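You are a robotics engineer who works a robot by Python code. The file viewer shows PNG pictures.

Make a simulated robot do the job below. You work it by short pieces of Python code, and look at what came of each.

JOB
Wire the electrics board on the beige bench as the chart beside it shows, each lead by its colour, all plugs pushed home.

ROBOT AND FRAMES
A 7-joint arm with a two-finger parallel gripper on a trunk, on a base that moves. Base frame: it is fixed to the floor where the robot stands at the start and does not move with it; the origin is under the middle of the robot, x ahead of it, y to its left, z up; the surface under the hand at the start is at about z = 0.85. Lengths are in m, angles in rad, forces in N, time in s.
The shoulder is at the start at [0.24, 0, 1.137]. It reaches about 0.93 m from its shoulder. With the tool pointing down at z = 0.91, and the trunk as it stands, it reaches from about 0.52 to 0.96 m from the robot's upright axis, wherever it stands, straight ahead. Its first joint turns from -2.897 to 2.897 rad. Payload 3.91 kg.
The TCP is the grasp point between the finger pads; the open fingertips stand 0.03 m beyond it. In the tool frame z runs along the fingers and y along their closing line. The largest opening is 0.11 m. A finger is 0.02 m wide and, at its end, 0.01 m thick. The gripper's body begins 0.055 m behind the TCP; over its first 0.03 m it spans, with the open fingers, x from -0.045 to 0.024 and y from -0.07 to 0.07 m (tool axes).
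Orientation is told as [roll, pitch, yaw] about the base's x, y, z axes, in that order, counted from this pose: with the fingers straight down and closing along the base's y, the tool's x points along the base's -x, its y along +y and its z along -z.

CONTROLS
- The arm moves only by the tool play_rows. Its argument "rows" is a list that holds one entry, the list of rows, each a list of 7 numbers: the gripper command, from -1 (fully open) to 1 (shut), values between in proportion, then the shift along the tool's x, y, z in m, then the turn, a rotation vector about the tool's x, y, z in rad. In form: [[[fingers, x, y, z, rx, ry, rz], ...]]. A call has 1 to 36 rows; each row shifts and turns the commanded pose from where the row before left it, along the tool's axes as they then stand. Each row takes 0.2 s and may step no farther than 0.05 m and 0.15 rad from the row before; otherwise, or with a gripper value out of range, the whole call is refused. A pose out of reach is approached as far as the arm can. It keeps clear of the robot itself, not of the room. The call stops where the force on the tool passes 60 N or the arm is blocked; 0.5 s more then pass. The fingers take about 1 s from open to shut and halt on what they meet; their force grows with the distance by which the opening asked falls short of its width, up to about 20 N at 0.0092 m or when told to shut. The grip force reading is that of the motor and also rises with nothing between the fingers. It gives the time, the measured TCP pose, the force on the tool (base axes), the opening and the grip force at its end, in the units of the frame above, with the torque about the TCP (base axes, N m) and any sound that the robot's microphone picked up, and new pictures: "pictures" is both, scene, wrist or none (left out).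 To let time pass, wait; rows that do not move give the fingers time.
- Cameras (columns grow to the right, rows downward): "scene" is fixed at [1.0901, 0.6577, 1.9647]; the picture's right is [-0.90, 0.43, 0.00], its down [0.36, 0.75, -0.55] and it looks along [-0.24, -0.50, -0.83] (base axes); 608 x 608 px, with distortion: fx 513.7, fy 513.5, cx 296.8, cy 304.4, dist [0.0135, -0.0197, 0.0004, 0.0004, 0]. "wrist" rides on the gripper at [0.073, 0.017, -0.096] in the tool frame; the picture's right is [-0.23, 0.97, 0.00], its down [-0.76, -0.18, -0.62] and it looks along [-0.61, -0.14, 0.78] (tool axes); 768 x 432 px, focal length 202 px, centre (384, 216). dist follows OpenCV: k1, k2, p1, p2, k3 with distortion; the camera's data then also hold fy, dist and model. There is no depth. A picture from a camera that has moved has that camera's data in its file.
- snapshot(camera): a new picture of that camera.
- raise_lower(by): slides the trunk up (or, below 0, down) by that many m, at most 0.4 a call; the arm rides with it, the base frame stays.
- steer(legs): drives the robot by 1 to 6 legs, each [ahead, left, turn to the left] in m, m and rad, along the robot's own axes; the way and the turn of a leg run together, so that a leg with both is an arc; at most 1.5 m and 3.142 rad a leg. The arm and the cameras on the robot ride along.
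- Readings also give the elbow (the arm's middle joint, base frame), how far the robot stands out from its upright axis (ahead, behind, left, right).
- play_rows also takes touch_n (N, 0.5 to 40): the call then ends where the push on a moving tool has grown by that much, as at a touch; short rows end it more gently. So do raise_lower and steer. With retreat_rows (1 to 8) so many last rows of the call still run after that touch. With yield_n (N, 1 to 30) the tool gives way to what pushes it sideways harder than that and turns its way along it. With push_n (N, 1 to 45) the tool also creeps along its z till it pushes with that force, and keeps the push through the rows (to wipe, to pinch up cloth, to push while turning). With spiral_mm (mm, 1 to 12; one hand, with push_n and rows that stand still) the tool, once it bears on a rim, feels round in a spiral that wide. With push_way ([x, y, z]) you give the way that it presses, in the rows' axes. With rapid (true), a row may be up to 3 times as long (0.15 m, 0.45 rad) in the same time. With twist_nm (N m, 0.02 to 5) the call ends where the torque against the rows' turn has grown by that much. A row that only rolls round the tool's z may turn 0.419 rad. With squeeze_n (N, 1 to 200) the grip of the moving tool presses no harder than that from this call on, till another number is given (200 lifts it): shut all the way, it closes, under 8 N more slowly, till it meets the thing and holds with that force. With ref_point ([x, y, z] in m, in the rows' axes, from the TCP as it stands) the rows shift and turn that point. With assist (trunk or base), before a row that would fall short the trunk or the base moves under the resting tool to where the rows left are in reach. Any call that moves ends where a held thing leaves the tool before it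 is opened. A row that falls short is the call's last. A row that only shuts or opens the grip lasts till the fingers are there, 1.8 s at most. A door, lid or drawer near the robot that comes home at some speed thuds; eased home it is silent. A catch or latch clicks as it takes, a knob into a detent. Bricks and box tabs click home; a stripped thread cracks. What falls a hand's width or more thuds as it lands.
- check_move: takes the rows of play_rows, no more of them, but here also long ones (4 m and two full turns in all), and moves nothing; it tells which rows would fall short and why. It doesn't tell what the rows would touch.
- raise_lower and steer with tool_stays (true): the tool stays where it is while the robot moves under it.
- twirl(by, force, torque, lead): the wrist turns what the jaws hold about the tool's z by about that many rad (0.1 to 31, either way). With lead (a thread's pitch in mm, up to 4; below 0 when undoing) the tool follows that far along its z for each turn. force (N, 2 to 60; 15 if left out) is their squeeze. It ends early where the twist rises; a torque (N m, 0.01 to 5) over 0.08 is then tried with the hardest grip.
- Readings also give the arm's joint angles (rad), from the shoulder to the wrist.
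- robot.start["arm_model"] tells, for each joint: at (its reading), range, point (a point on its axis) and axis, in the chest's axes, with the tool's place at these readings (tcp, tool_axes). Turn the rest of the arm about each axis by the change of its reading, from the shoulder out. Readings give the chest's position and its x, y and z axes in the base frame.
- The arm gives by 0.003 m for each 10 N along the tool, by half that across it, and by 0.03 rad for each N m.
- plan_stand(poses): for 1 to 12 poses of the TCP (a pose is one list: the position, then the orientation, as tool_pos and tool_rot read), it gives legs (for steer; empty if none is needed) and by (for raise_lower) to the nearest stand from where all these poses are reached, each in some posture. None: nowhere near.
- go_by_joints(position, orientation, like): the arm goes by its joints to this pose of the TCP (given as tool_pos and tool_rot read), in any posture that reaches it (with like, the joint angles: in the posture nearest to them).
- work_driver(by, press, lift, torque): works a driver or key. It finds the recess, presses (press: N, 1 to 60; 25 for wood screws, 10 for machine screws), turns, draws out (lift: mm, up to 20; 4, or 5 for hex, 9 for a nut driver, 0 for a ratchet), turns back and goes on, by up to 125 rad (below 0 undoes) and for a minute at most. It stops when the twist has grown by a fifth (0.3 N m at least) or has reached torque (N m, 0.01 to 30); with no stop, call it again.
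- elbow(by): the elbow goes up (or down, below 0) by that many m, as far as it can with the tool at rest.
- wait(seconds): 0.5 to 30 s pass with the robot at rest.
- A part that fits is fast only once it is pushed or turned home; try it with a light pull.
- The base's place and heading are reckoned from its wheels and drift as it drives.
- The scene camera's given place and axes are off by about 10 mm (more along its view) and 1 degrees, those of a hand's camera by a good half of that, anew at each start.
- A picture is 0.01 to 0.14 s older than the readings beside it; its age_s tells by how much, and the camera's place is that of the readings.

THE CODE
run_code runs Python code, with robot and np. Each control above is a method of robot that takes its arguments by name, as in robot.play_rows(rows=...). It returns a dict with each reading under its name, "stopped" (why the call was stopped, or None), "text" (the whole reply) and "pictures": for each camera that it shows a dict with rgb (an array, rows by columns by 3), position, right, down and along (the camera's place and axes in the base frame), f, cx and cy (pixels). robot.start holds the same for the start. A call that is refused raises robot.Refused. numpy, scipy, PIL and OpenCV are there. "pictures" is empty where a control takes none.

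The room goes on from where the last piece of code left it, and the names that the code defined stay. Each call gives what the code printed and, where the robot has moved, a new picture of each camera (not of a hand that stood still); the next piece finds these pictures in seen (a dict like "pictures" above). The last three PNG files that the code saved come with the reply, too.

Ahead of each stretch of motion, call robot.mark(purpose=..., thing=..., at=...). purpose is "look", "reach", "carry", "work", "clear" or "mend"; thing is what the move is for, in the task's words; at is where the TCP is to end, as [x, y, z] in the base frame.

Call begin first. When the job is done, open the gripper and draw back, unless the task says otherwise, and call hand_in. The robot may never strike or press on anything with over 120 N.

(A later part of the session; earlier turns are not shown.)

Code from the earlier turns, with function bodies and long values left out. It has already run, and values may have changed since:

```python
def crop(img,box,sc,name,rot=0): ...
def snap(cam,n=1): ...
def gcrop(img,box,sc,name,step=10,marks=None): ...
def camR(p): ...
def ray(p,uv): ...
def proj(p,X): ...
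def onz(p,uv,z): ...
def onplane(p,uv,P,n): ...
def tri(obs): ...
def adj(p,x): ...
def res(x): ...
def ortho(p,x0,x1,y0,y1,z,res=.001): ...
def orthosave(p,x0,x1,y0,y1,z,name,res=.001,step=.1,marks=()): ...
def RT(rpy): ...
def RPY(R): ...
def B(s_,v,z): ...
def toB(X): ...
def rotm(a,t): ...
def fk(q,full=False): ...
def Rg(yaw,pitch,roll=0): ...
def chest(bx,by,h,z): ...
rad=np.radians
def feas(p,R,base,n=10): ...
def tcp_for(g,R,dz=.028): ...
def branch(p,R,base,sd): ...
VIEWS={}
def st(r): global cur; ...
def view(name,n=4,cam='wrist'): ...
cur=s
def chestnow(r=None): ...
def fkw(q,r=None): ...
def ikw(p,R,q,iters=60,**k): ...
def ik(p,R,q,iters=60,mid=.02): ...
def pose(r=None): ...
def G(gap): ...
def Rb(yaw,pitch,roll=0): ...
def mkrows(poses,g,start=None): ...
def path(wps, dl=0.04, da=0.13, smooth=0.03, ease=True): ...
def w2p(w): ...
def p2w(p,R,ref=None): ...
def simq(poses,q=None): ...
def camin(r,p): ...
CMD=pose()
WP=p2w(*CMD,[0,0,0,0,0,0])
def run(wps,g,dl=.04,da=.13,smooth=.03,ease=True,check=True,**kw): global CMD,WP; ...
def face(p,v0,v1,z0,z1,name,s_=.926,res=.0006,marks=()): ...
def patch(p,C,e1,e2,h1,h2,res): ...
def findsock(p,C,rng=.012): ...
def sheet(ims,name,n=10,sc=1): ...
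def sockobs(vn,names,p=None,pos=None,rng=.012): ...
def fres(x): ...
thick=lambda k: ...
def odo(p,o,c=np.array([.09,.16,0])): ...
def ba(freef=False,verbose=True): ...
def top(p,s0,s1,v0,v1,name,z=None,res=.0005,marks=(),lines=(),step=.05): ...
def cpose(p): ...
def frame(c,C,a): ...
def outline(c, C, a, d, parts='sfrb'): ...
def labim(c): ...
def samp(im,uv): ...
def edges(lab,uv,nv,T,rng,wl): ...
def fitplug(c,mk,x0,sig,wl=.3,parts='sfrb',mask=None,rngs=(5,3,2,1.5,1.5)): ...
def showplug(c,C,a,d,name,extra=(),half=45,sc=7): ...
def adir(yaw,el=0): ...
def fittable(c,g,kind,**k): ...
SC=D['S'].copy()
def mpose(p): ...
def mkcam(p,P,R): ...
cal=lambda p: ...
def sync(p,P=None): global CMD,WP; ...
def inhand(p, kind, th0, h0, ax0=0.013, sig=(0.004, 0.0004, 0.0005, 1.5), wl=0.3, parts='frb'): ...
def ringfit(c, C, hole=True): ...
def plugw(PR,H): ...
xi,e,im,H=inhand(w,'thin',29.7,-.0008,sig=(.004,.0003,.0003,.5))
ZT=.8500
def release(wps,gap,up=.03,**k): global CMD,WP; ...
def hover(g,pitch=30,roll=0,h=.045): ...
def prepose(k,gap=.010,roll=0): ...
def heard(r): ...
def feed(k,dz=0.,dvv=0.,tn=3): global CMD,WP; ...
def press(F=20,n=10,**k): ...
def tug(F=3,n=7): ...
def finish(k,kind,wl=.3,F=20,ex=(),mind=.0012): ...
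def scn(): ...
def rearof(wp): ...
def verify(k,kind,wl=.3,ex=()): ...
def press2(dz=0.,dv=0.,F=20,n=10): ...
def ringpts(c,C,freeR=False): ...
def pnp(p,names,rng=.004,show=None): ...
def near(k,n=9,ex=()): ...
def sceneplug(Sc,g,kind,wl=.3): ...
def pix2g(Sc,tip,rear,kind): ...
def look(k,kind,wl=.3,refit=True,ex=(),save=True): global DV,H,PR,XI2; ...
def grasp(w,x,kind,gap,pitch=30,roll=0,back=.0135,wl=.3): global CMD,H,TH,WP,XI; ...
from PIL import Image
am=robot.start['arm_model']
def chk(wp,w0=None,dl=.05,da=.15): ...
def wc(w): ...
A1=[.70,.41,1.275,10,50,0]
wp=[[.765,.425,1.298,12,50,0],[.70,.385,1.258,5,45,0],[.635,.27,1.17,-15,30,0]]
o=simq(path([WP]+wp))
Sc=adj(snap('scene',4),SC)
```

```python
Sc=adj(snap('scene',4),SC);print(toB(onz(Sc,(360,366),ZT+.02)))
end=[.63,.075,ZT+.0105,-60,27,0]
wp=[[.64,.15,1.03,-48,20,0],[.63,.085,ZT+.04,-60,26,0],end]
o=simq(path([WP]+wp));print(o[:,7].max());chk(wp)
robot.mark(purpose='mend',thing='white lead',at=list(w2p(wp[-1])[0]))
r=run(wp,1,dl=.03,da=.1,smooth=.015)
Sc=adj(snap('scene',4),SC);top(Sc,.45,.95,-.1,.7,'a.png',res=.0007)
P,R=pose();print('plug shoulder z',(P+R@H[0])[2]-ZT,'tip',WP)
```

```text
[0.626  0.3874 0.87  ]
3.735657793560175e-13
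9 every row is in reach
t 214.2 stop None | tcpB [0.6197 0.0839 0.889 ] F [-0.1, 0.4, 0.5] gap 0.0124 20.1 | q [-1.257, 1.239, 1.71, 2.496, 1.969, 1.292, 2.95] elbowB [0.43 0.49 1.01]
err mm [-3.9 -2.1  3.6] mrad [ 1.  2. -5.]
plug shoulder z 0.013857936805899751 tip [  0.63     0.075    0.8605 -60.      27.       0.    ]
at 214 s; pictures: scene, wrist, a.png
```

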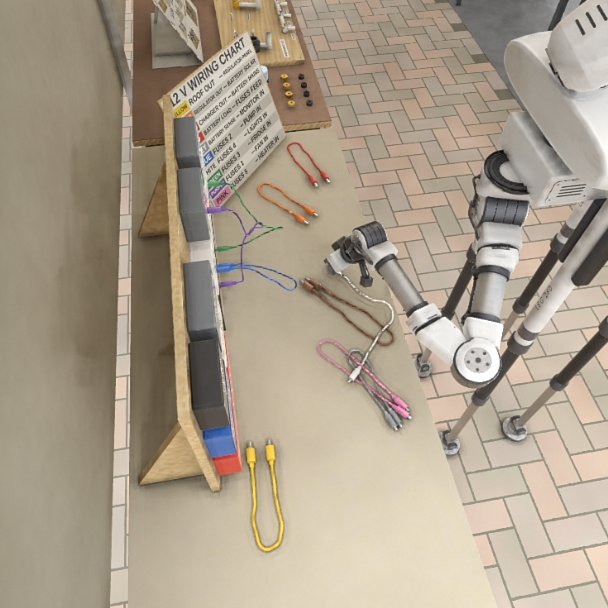

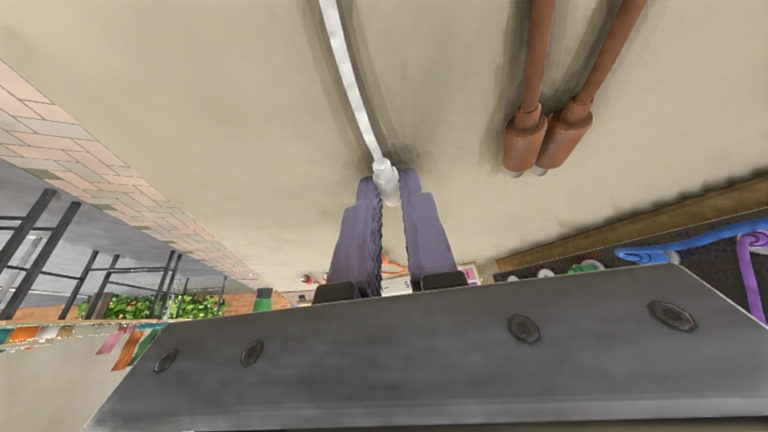

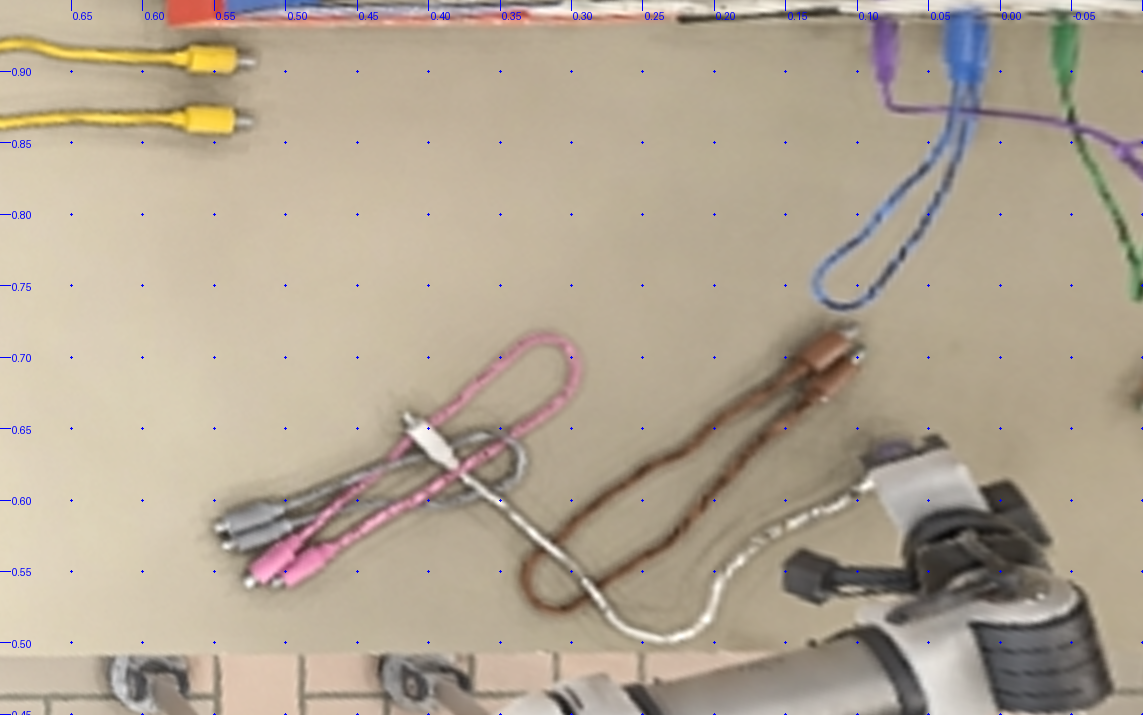

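```python
wb=view('brown_a',8)
Sc=adj(snap('scene',12),SC);gcrop(Sc['rgb'],(340,360,425,440),13,'b.png',10)
g=pix2g(Sc,(396.5,429),(385.5,412),'thin');print(g)
hv=hover((g[0]-.008*np.cos(rad(g[2])),g[1]-.008*np.sin(rad(g[2])),g[2]),pitch=25,h=.045)
low=list(WP);low[2]-=.005
mid=[[.66,.20,.98,-10,12,0],[.62,.42,.97,70,18,0]]
o=simq(path([WP]+[[.63,.09,.92,-55,22,0]]+mid+[hv]));print(o[::3].round(2),o[-1].round(2))
```

```text
(np.float64(0.5824629456483864), np.float64(0.5388283989888792), np.float64(107.5722947341255))
[[-1.23  1.3   1.66  2.5   1.92  1.3   2.89  0.    0.44  0.49  1.04]
 [-1.22  1.49  1.47  2.5   1.72  1.42  2.57  0.    0.45  0.51  1.11]
 [-1.26  1.6   1.4   2.43  1.6   1.5   2.3   0.    0.43  0.51  1.16]
 [-1.38  1.66  1.39  2.41  1.57  1.52  2.05  0.    0.39  0.53  1.18]
 [-1.51  1.69  1.41  2.42  1.62  1.53  1.79  0.    0.34  0.54  1.19]
 [-1.62  1.73  1.44  2.39  1.66  1.55  1.54  0.    0.31  0.54  1.2 ]
 [-1.68  1.76  1.49  2.32  1.68  1.58  1.3   0.    0.29  0.54  1.21]
 [-1.69  1.76  1.64  2.25  1.79  1.6   1.01  0.    0.28  0.54  1.2 ]
 [-1.67  1.74  1.76  2.13  1.84  1.62  0.79  0.    0.29  0.54  1.19]] [-1.67  1.74  1.76  2.13  1.84  1.62  0.79  0.    0.29  0.54  1.19]
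at 214 s; pictures: b.png
```

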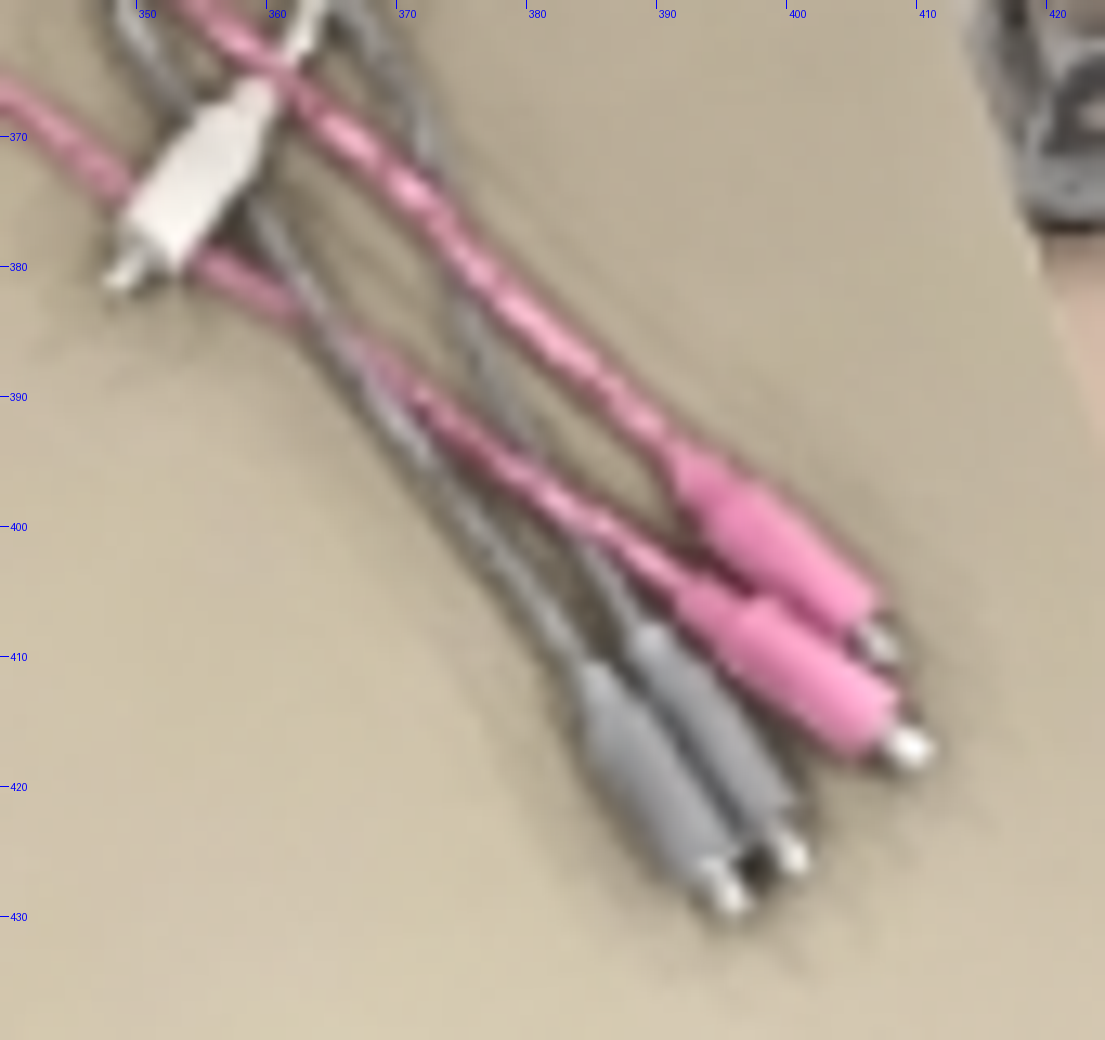

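```python
robot.mark(purpose='mend',thing='white lead',at=list(w2p(low)[0]))
r=run([low],1,dl=.003,smooth=0,touch_n=3)
gb=toB(B(g[0],g[1],0)-adir(g[2])*.045);hv=[gb[0],gb[1],ZT+.05,g[2],20,0]
THING='grey lead'
robot.mark(purpose='mend',thing=THING,at=list(w2p(hv)[0]))
r=release(mid+[hv],.016,up=.035,smooth=.03)
w=view('gyB_h',8)
Image.fromarray(w['rgb']).resize((1536,864),Image.LANCZOS).save('b.png')
top(cal(w),.52,.68,.38,.58,'a.png',res=.0002,step=.01)
```

```text
t 215.1 stop None | tcpB [0.6208 0.086  0.8827] F [0.4, 0.5, -0.6] gap 0.0124 20.1 | q [-1.26, 1.236, 1.728, 2.491, 1.981, 1.283, 2.957] elbowB [0.43 0.49 1.02]
err mm [-2.9  0.   2.3] mrad [ 2.  2. -5.]
t 221.2 stop None | tcpB [0.5981 0.4868 0.924 ] F [0.7, 0.5, -0.6] gap 0.0164 0.1 | q [-1.696, 1.62, 1.662, 2.131, 1.826, 1.703, 0.827] elbowB [0.28 0.54 1.15]
err mm [-0.9  0.  -2.3]
at 221 s; pictures: scene, wrist, b.png, a.png
```

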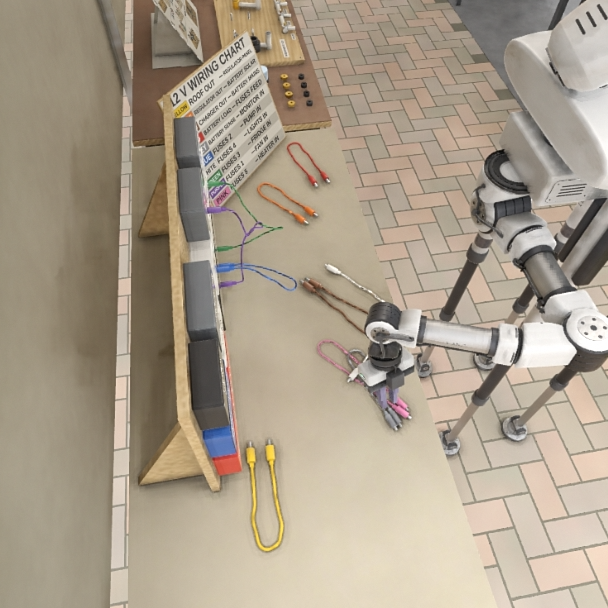

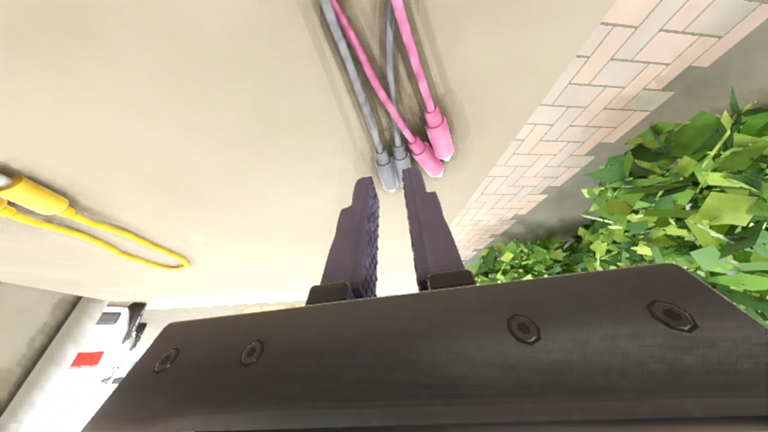

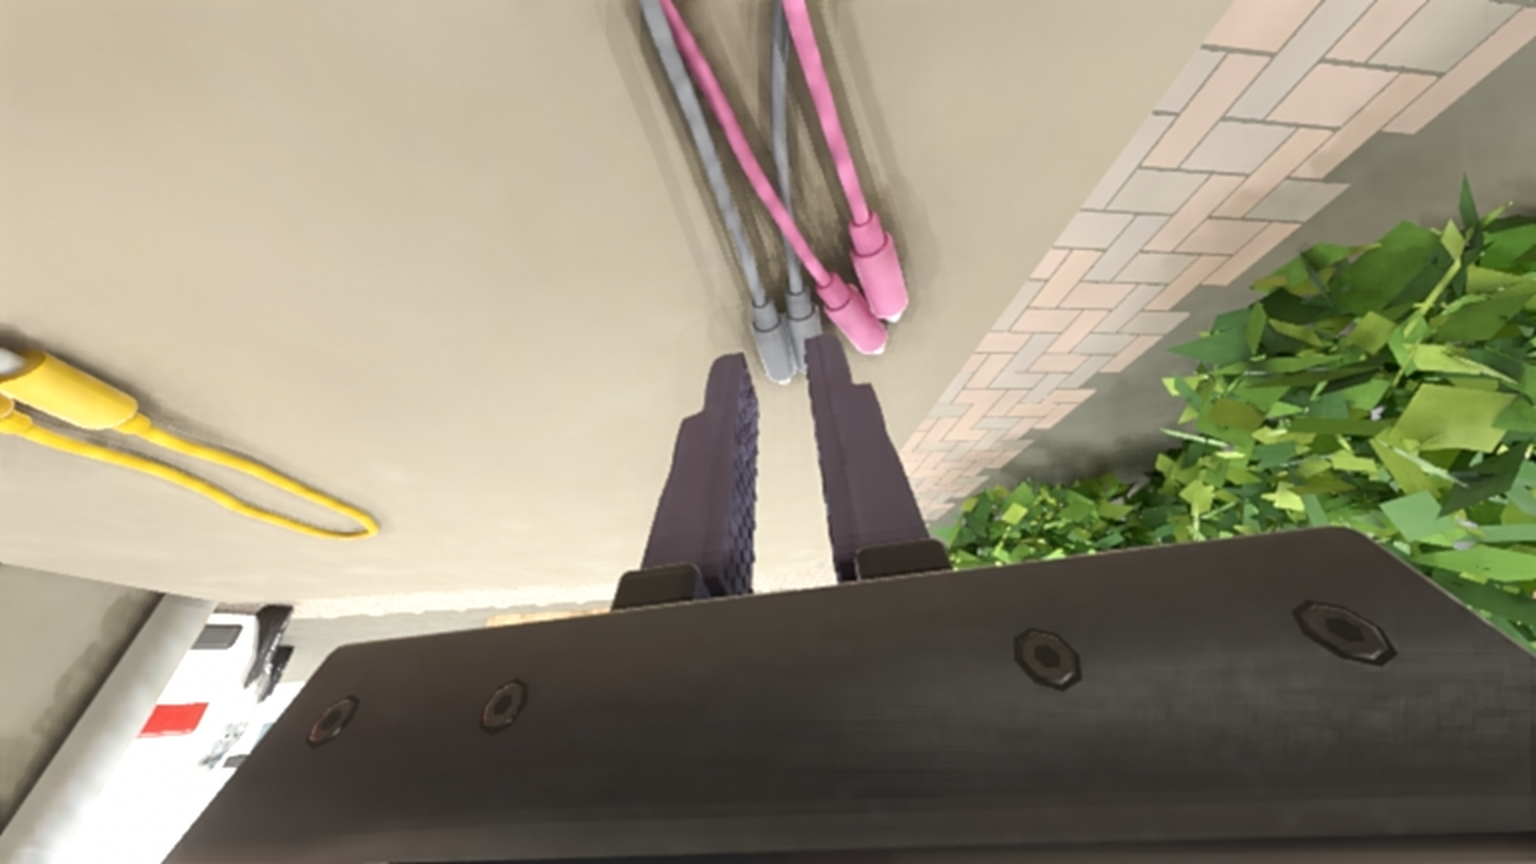

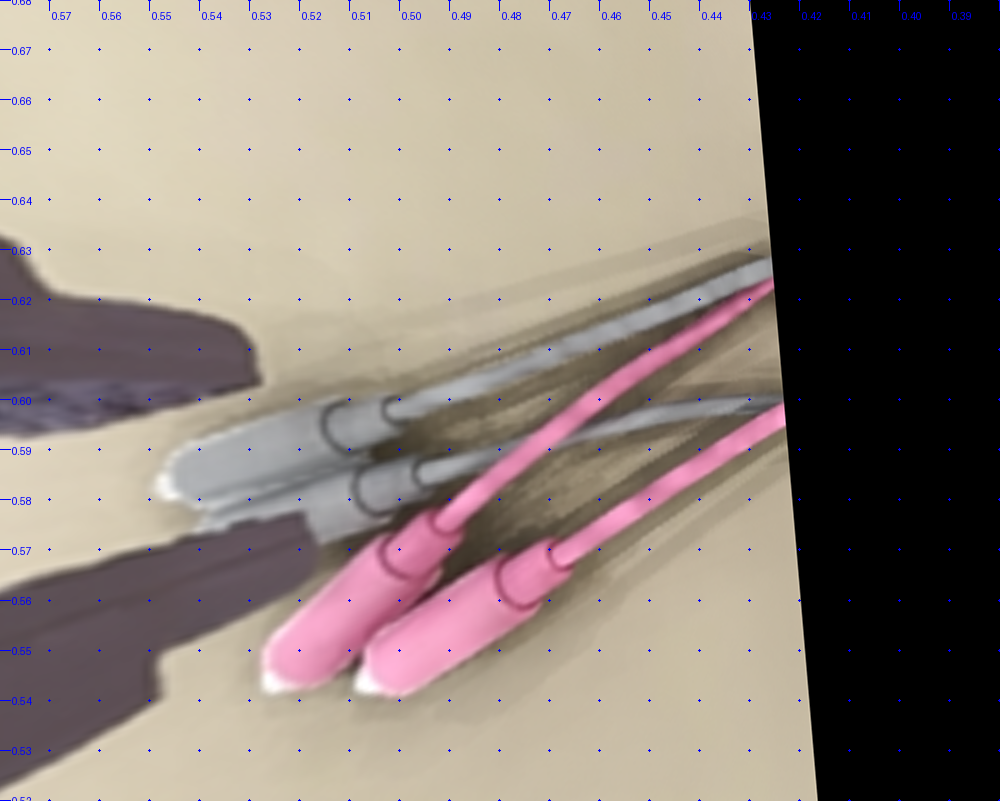

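```python
sync(w)
at=lambda h:[.6023,.488,ZT+h,111,10,0]
ps=path([WP,at(.024),at(.012)],.006,.04,.004,False)+path([at(.012),at(.0025)],.0012,.1,0,False)
robot.mark(purpose='mend',thing=THING,at=list(w2p(at(.004))[0]))
r=st(robot.play_rows(rows=[mkrows(ps,G(.0105))],touch_n=2.5))
w=view('gyB_d');sync(w);print(WP)
gcrop(w['rgb'],(300,60,480,230),6,'a.png',20)
```

```text
t 225.0 stop stopped in row 15: the force on the tool changed by as much as was asked; the commanded pose now lies on the row's line, as far along as the tool got | tcpB [0.6039 0.4839 0.8836] F [-1.1, 0.9, 1.4] gap 0.0108 0.2 | q [-1.726, 1.524, 1.679, 2.065, 1.798, 1.613, 0.853] elbowB [0.27 0.54 1.11]
[  0.6026   0.4894   0.8556 111.0581  10.0337  -0.0775]
at 226 s; pictures: scene, wrist, a.png
```

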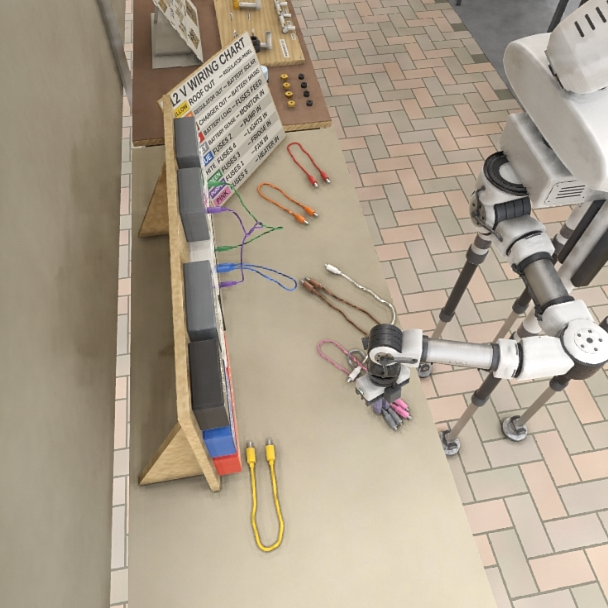

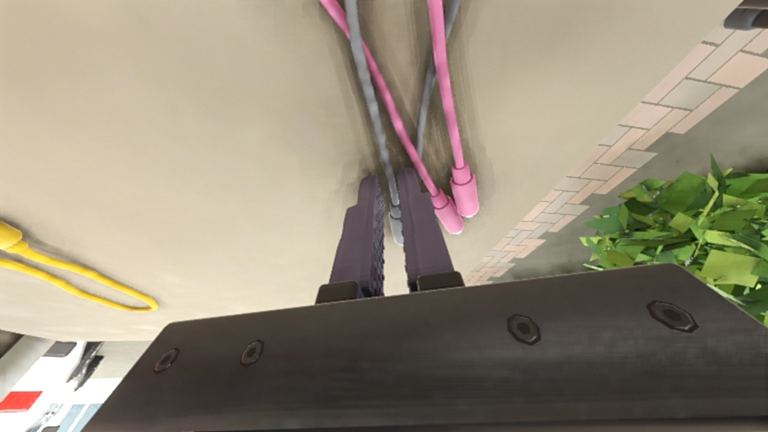

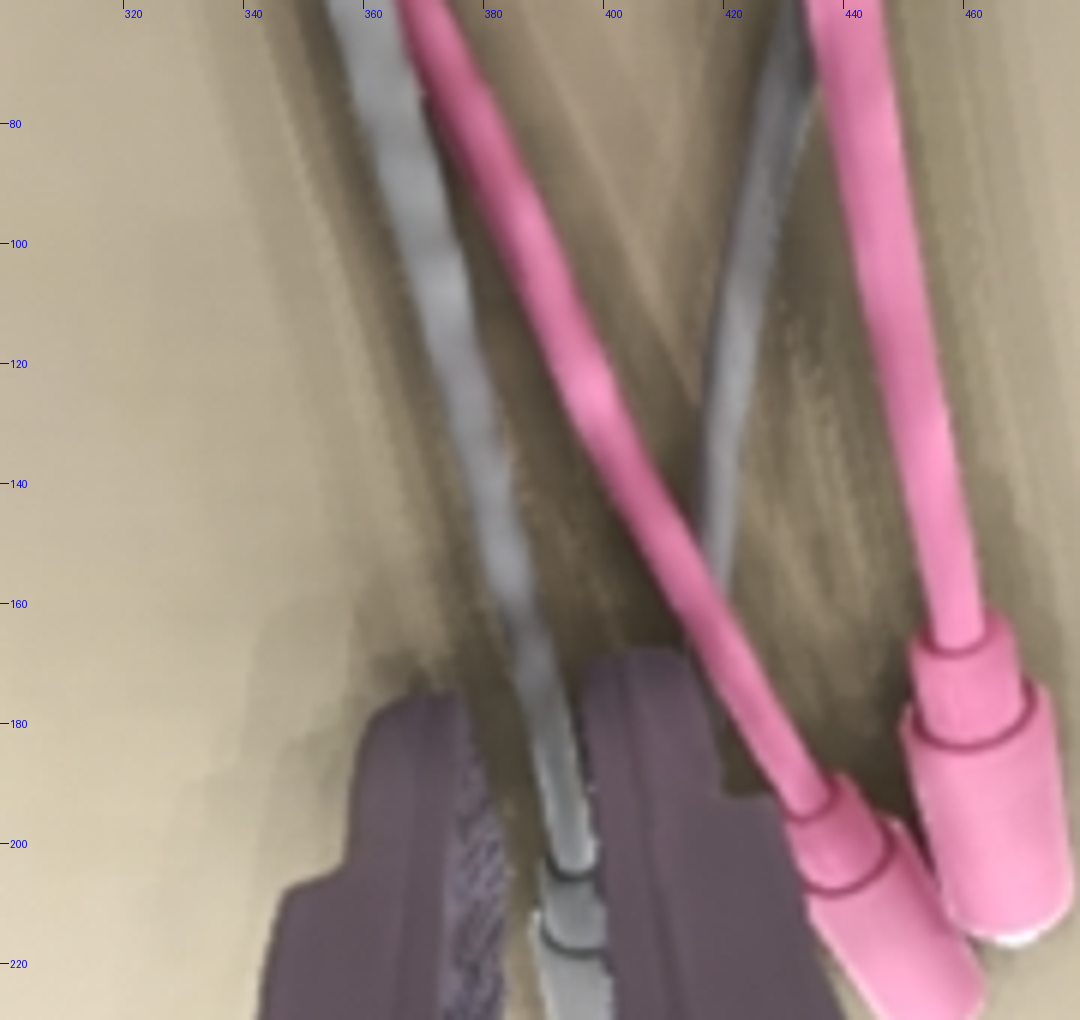

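```python
r=st(robot.play_rows(rows=[[[1,0,0,0,0,0,0]]]))
wp=[[.612,.489,ZT+.02,107,10,0],[.675,.487,ZT+.028,76,10,0],[.735,.447,ZT+.035,45,10,0],[.76,.405,ZT+.05,25,10,0]]
if r['finger_gap']>.001:
    robot.mark(purpose='mend',thing=THING,at=list(w2p(wp[-1])[0]))
    r=run(wp,1,dl=.018,da=.11,smooth=.01)
w=view('gyB_s');Sc=adj(snap('scene',4),SC);gcrop(Sc['rgb'],(270,300,435,445),7,'a.png',10)
```

```text
t 229.6 stop None | tcpB [0.604  0.4838 0.8837] F [-0.2, 0.1, 0.9] gap 0.0031 19.8 | q [-1.726, 1.524, 1.679, 2.065, 1.798, 1.613, 0.853] elbowB [0.27 0.54 1.11]
t 233.0 stop None | tcpB [0.7558 0.4027 0.9283] F [-0.4, -1.2, -0.4] gap 0.0031 20.2 | q [-1.386, 1.604, 1.604, 1.874, 1.691, 1.428, 2.197] elbowB [0.39 0.53 1.14]
err mm [ 0.2 -0.2  0.7] mrad [2. 2. 2.]
at 233 s; pictures: scene, wrist, a.png
```

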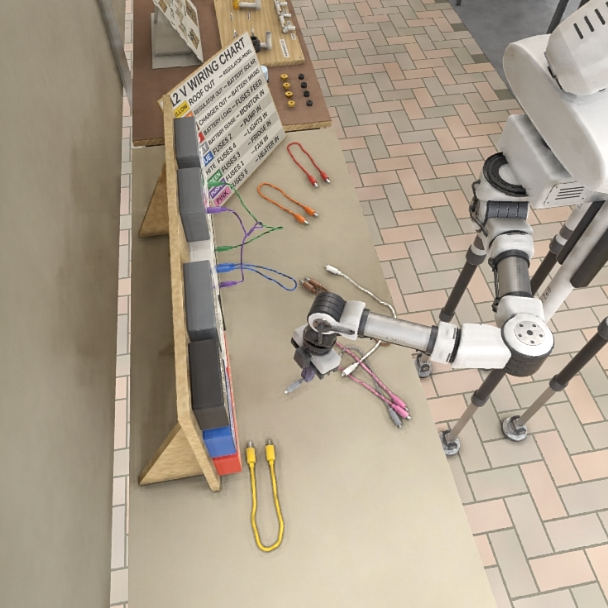

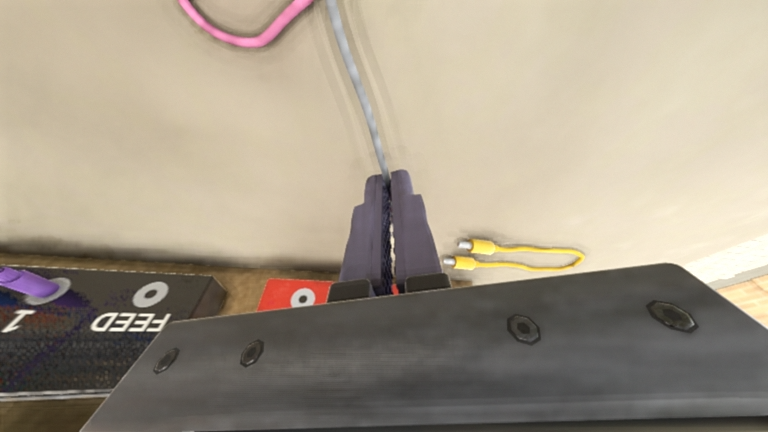

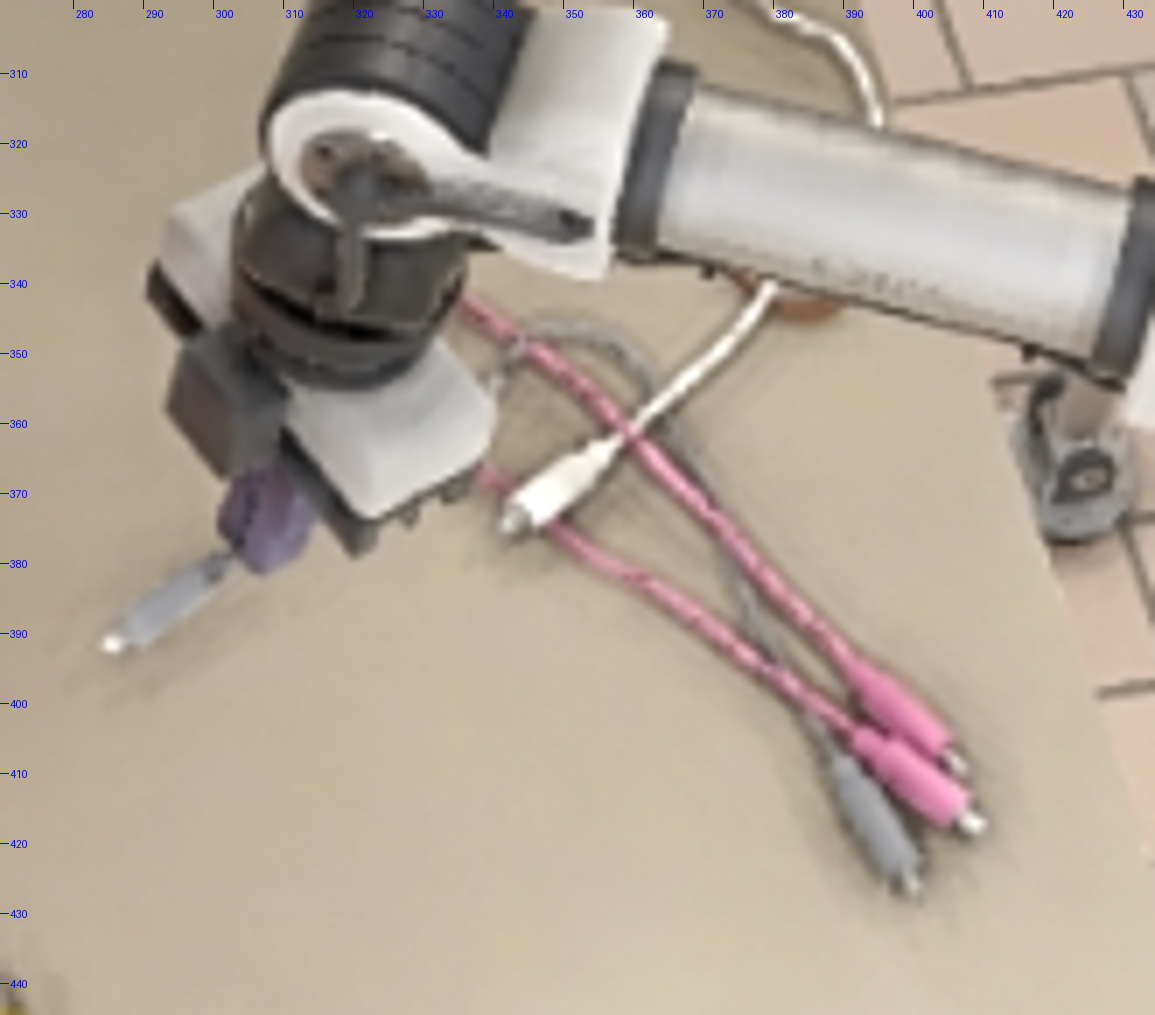

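```python
wp=[[.772,.35,ZT+.08,0,10,0],[.755,.27,ZT+.085,-25,10,0],[.715,.205,ZT+.055,-42,10,0],[.722,.198,ZT+.02,-35,10,0],[.727,.203,ZT+.007,-28,10,0]]
o=simq(path([WP]+wp));print(o[:,7].max(),o[:,6].max())
robot.mark(purpose='mend',thing=THING,at=list(w2p(wp[-1])[0]))
r=run(wp,1,dl=.018,da=.11,smooth=.01)
w=view('gyB_l');Sc=adj(snap('scene',4),SC);gcrop(Sc['rgb'],(270,270,435,445),6,'a.png',10)
```

```text
1.2058222547724911e-12 2.88651116693594
t 236.8 stop None | tcpB [0.7221 0.2049 0.8842] F [-0.6, -0.3, 1.1] gap 0.0031 20.3 | q [-1.182, 1.496, 1.684, 2.136, 1.777, 1.361, 2.656] elbowB [0.46 0.5  1.11]
err mm [-0.6 -0.4 -0.4] mrad [ 1. -1. -6.]
at 237 s; pictures: scene, wrist, a.png
```

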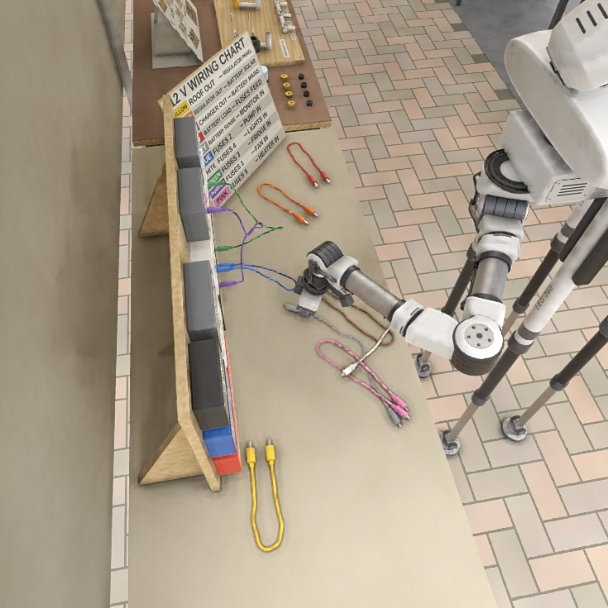

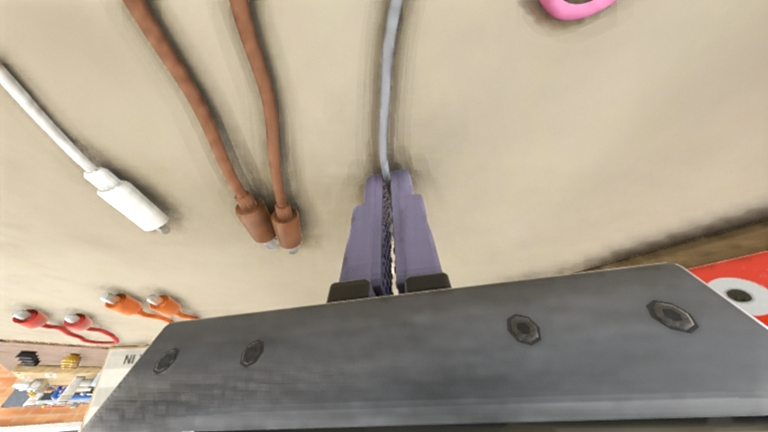

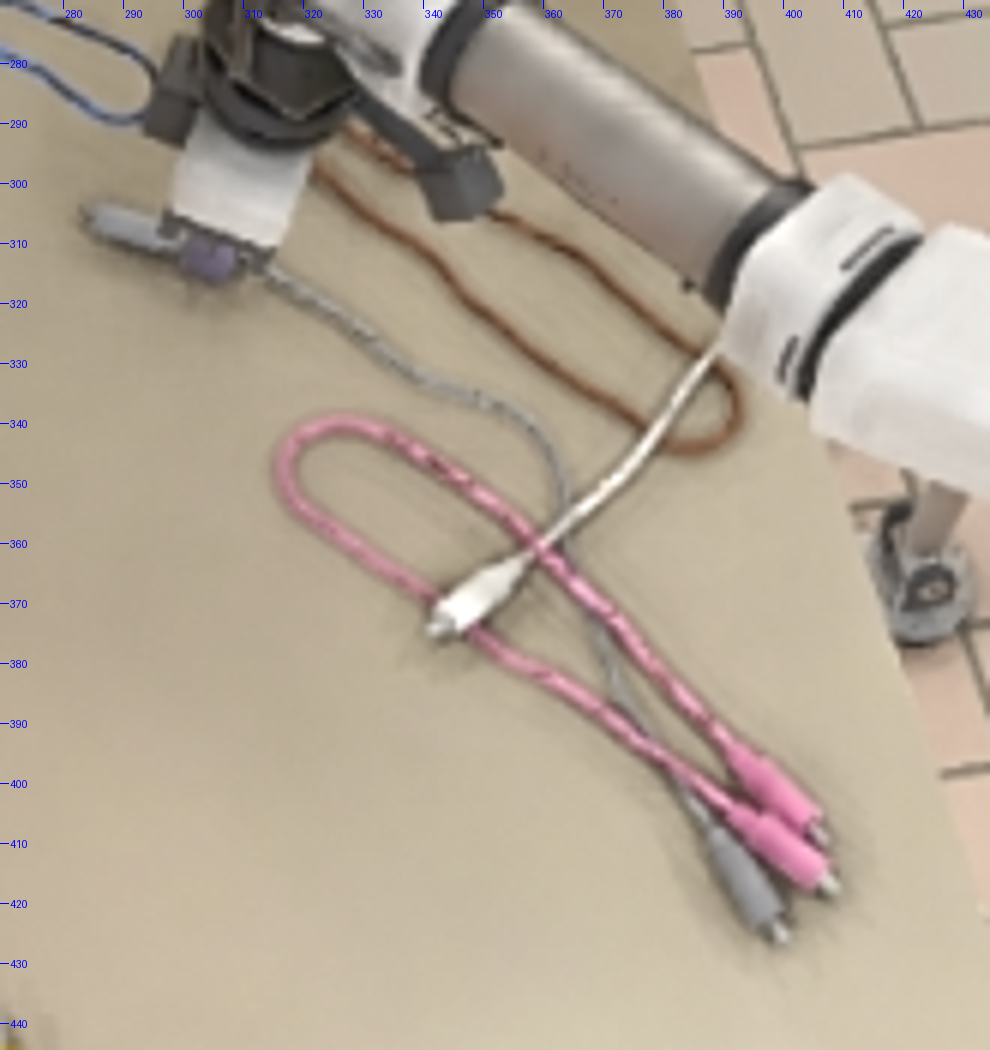

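```python
THING='pink lead'
c=cal(VIEWS['gyB_h']);x,e,im=fittable(c,(.547,.505,122),'thin');print(x,e)
pa=x;gp=toB(B(x[0],x[1],0)-adir(x[2])*.052);hv=[gp[0],gp[1],ZT+.035,x[2],15,0]
def release2(wps,gap,up=.03,**k):
    global CMD,WP
    CMD=pose();WP=p2w(*CMD,WP)
    back=WP.copy();back[:3]+=toB(-CMD[1][:,2]*up)
    ps=path([WP,back]+[list(x) for x in wps],k.get('dl',.04),k.get('da',.13),k.get('smooth',.02))
    rows=[[G(gap),0,0,0,0,0,0]]+mkrows(ps,G(gap))
    t=robot.check_move(rows=[rows[:36]])['text']
    if not t.startswith('every'):print('CHECK',t);return
    r=st(robot.play_rows(rows=[rows]))
    if r['stopped']:print(r['text']);CMD=pose();WP=p2w(*CMD,wps[-1]);return r
    CMD=ps[-1];WP=np.array(wps[-1],float);return r
robot.mark(purpose='mend',thing=THING,at=list(w2p(hv)[0]))
r=release2([[.66,.36,.93,50,12,0],hv],.0105,up=.035,smooth=.025)
w=view('piA_h',8)
top(cal(w),.50,.64,.40,.56,'a.png',res=.00016,step=.01)
```

```text
[  0.5472   0.5013 122.762 ] 0.6164832661013081
t 242.5 stop None | tcpB [0.5786 0.4505 0.9123] F [0.1, 0.0, -0.4] gap 0.0104 0.0 | q [-1.714, 1.536, 1.656, 2.189, 1.778, 1.749, 0.524] elbowB [0.27 0.54 1.13]
at 243 s; pictures: scene, wrist, a.png
```

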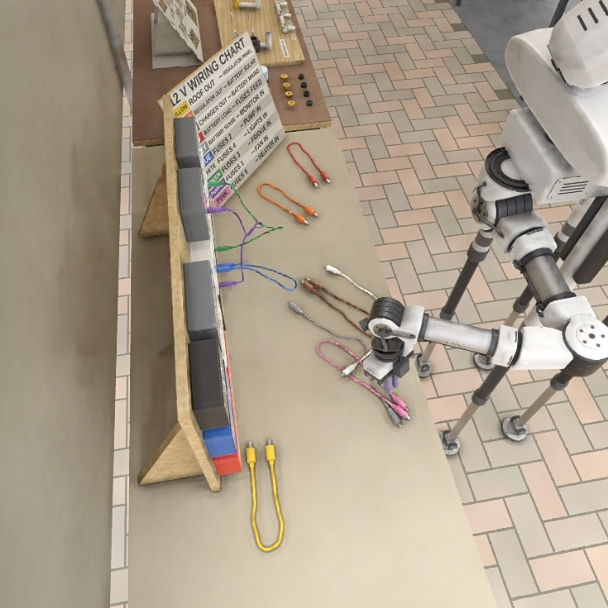

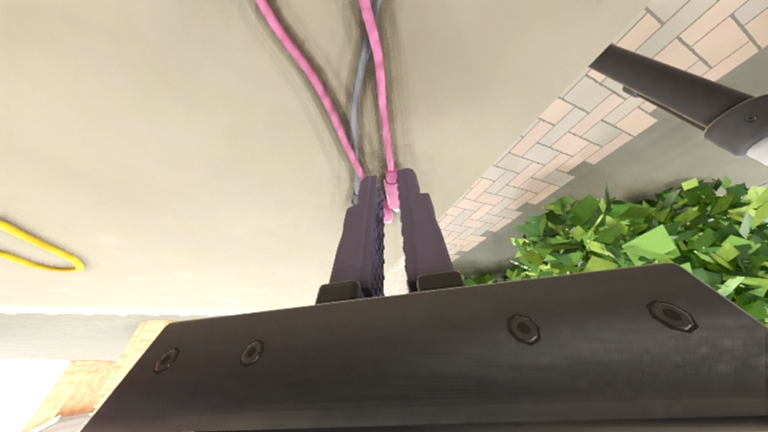

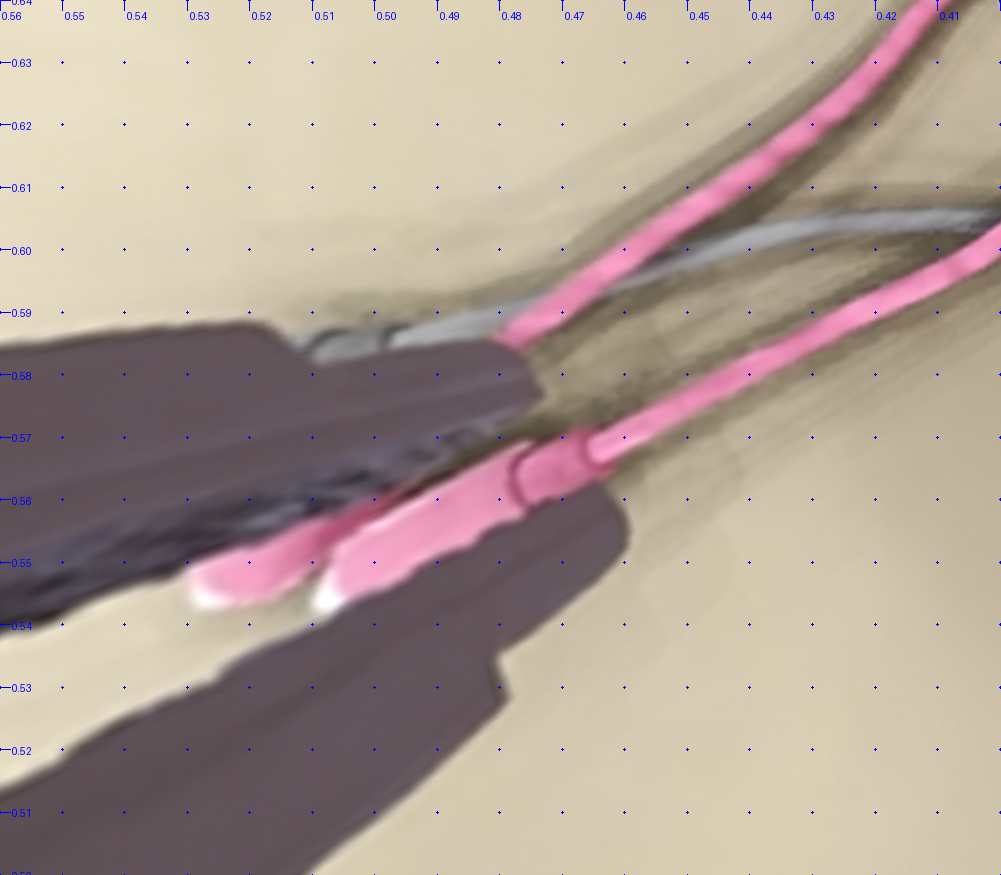

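```python
sync(w)
at=lambda h:[.5738,.454,ZT+h,117,15,0]
ps=path([WP,at(.02),at(.010)],.006,.04,.004,False)+path([at(.010),at(.0055)],.0015,.1,0,False)
robot.mark(purpose='mend',thing=THING,at=list(w2p(at(.005))[0]))
r=st(robot.play_rows(rows=[mkrows(ps,G(.0105))],touch_n=2.5))
r=st(robot.play_rows(rows=[[[1,0,0,0,0,0,0]]]))
CMD=pose();WP=p2w(*CMD,WP);print(WP)
if .0015<r['finger_gap']<.005:
    sh=toB(adir(117+90))*.017
    e=[WP[0]+sh[0],WP[1]+sh[1],WP[2],120,15,0];m=[WP[0]+sh[0]/2,WP[1]+sh[1]/2,WP[2]+.003,118,15,0]
    r=run([m,e],1,dl=.006,smooth=0,ease=False)
    gpA=toB(B(*WP[:2],0)+adir(124)*.053)
    g=(gpA[0],gpA[1],124);hv=hover(g,30,0,.04)
    robot.mark(purpose='reach',thing=THING,at=list(w2p(hv)[0]))
    r=release2([hv],.024,up=.018,dl=.02,smooth=.008)
    w=view('piA_h2',6);x,e,im=fittable(cal(w),g,'thin');print(x,e);sheet([im],'b.png')
    top(cal(w),.50,.64,.42,.56,'a.png',res=.00016,step=.01)
```

```text
t 244.7 stop None | tcpB [0.5781 0.4483 0.8836] F [-0.2, -0.7, -0.1] gap 0.0104 0.0 | q [-1.709, 1.567, 1.754, 2.197, 1.827, 1.646, 0.592] elbowB [0.27 0.54 1.14]
t 245.2 stop None | tcpB [0.578  0.4483 0.8836] F [-0.6, -0.1, -0.1] gap 0.0032 20.2 | q [-1.709, 1.567, 1.754, 2.197, 1.827, 1.646, 0.592] elbowB [0.27 0.54 1.14]
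[  0.5746   0.4548   0.8566 117.1726  15.1261   0.1106]
t 246.5 stop None | tcpB [0.5627 0.4406 0.8824] F [0.7, 0.0, 0.5] gap 0.0032 20.2 | q [-1.745, 1.578, 1.738, 2.251, 1.806, 1.66, 0.532] elbowB [0.26 0.54 1.13]
err mm [-0.4 -0.2 -1.2] mrad [ 0. -2. -4.]
t 248.6 stop None | tcpB [0.5471 0.4648 0.9137] F [0.8, 0.5, 0.1] gap 0.0243 0.2 | q [-1.641, 1.803, 1.82, 2.238, 1.738, 1.712, 0.391] elbowB [0.3  0.53 1.21]
[  0.5369   0.4911 119.4841] 0.33204233143341755
at 249 s; pictures: scene, wrist, b.png, a.png
```

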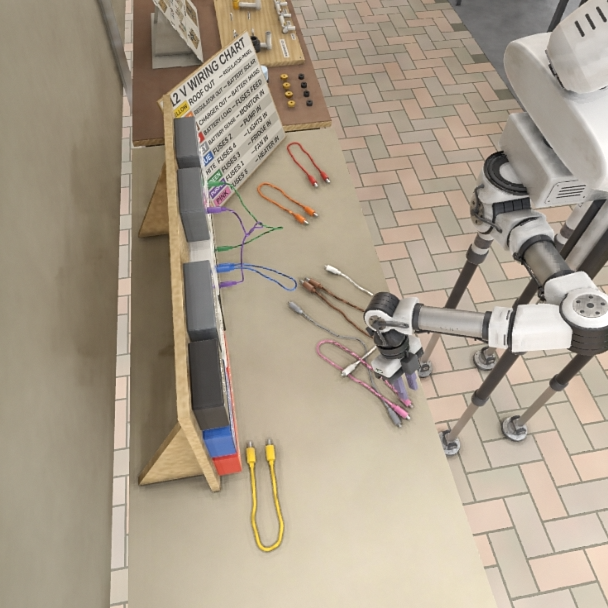

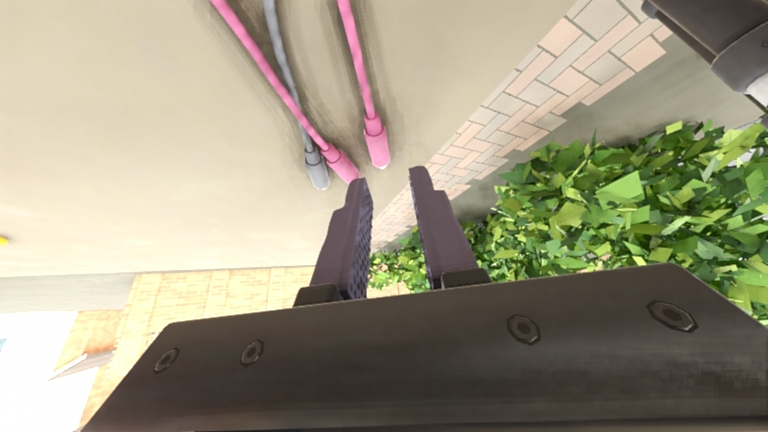

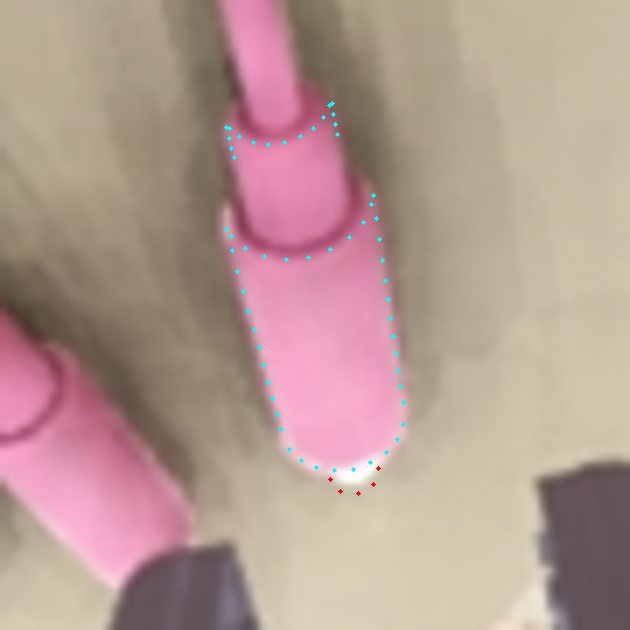

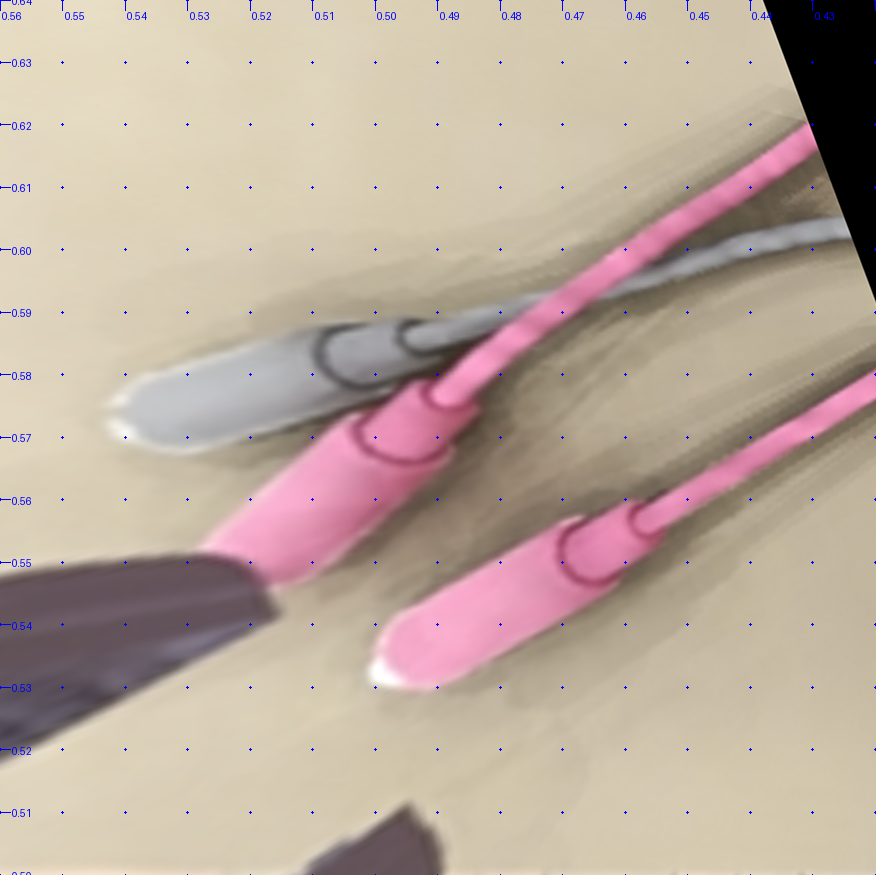

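```python
robot.mark(purpose='reach',thing=THING,at=list(B(x[0],x[1],ZT+.03)))
w=grasp(w,x,'thin',.021,pitch=33)
wp=[[.565,.468,ZT+.07,115,33,0],[.64,.44,ZT+.175,85,35,0],[.74,.43,ZT+.28,50,38,0],[.775,.45,ZT+.39,25,46,0],[.78,.44,ZT+.48,10,54,0]]
o=simq(path([WP]+wp));print(o[::3].round(2))
for e in ([.74,.36,1.50,0,65,0],[.70,.30,1.50,0,70,0],[.66,.02,1.49,-10,70,0]):
    print(e,simq([w2p(e)],o[-1,:7])[-1].round(2))
```

```text
t 252.0 stop stopped in row 15: the force on the tool changed by as much as was asked; the commanded pose now lies on the row's line, as far along as the tool got | tcpB [0.5504 0.4666 0.8806] F [-1.1, 0.2, -0.6] gap 0.0211 0.1 | q [-1.578, 1.778, 1.934, 2.234, 1.857, 1.696, 0.391] elbowB [0.32 0.53 1.2 ]
tip height 0.0072 expected 0.0069
t 252.7 stop None | tcpB [0.5493 0.4657 0.8803] F [0.8, 0.0, -0.4] gap 0.0123 20.1 | q [-1.578, 1.778, 1.934, 2.236, 1.857, 1.696, 0.387] elbowB [0.32 0.54 1.2 ]
inhand [ 0.0149 -0.0002 -0.0003 31.714 ] 0.39 WP [  0.5419   0.4793   0.8567 119.4411  33.319    0.0431]
[[-1.57  1.81  1.9   2.24  1.82  1.7   0.41  0.    0.32  0.53  1.21]
 [-1.54  1.94  1.68  2.27  1.71  1.72  0.66  0.    0.33  0.52  1.26]
 [-1.53  1.99  1.49  2.24  1.72  1.7   1.02  0.    0.34  0.51  1.29]
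 [-1.53  1.97  1.34  2.15  1.76  1.62  1.44  0.    0.34  0.51  1.28]
 [-1.55  1.92  1.17  2.03  1.76  1.51  1.9   0.    0.33  0.51  1.27]
 [-1.57  1.86  0.98  1.88  1.68  1.4   2.37  0.    0.32  0.52  1.26]]
[0.74, 0.36, 1.5, 0, 65, 0] [-1.47  2.02  0.59  1.6   1.48  1.41  2.68  0.    0.34  0.49  1.32]
[0.7, 0.3, 1.5, 0, 70, 0] [-1.53  2.02  0.5   1.82  1.5   1.38  2.48  0.    0.32  0.49  1.32]
[0.66, 0.02, 1.49, -10, 70, 0] [-0.7   2.16  0.52  1.9   1.82  1.84  2.04  0.    0.52  0.35  1.36]
at 253 s; pictures: scene, wrist, a.png
```

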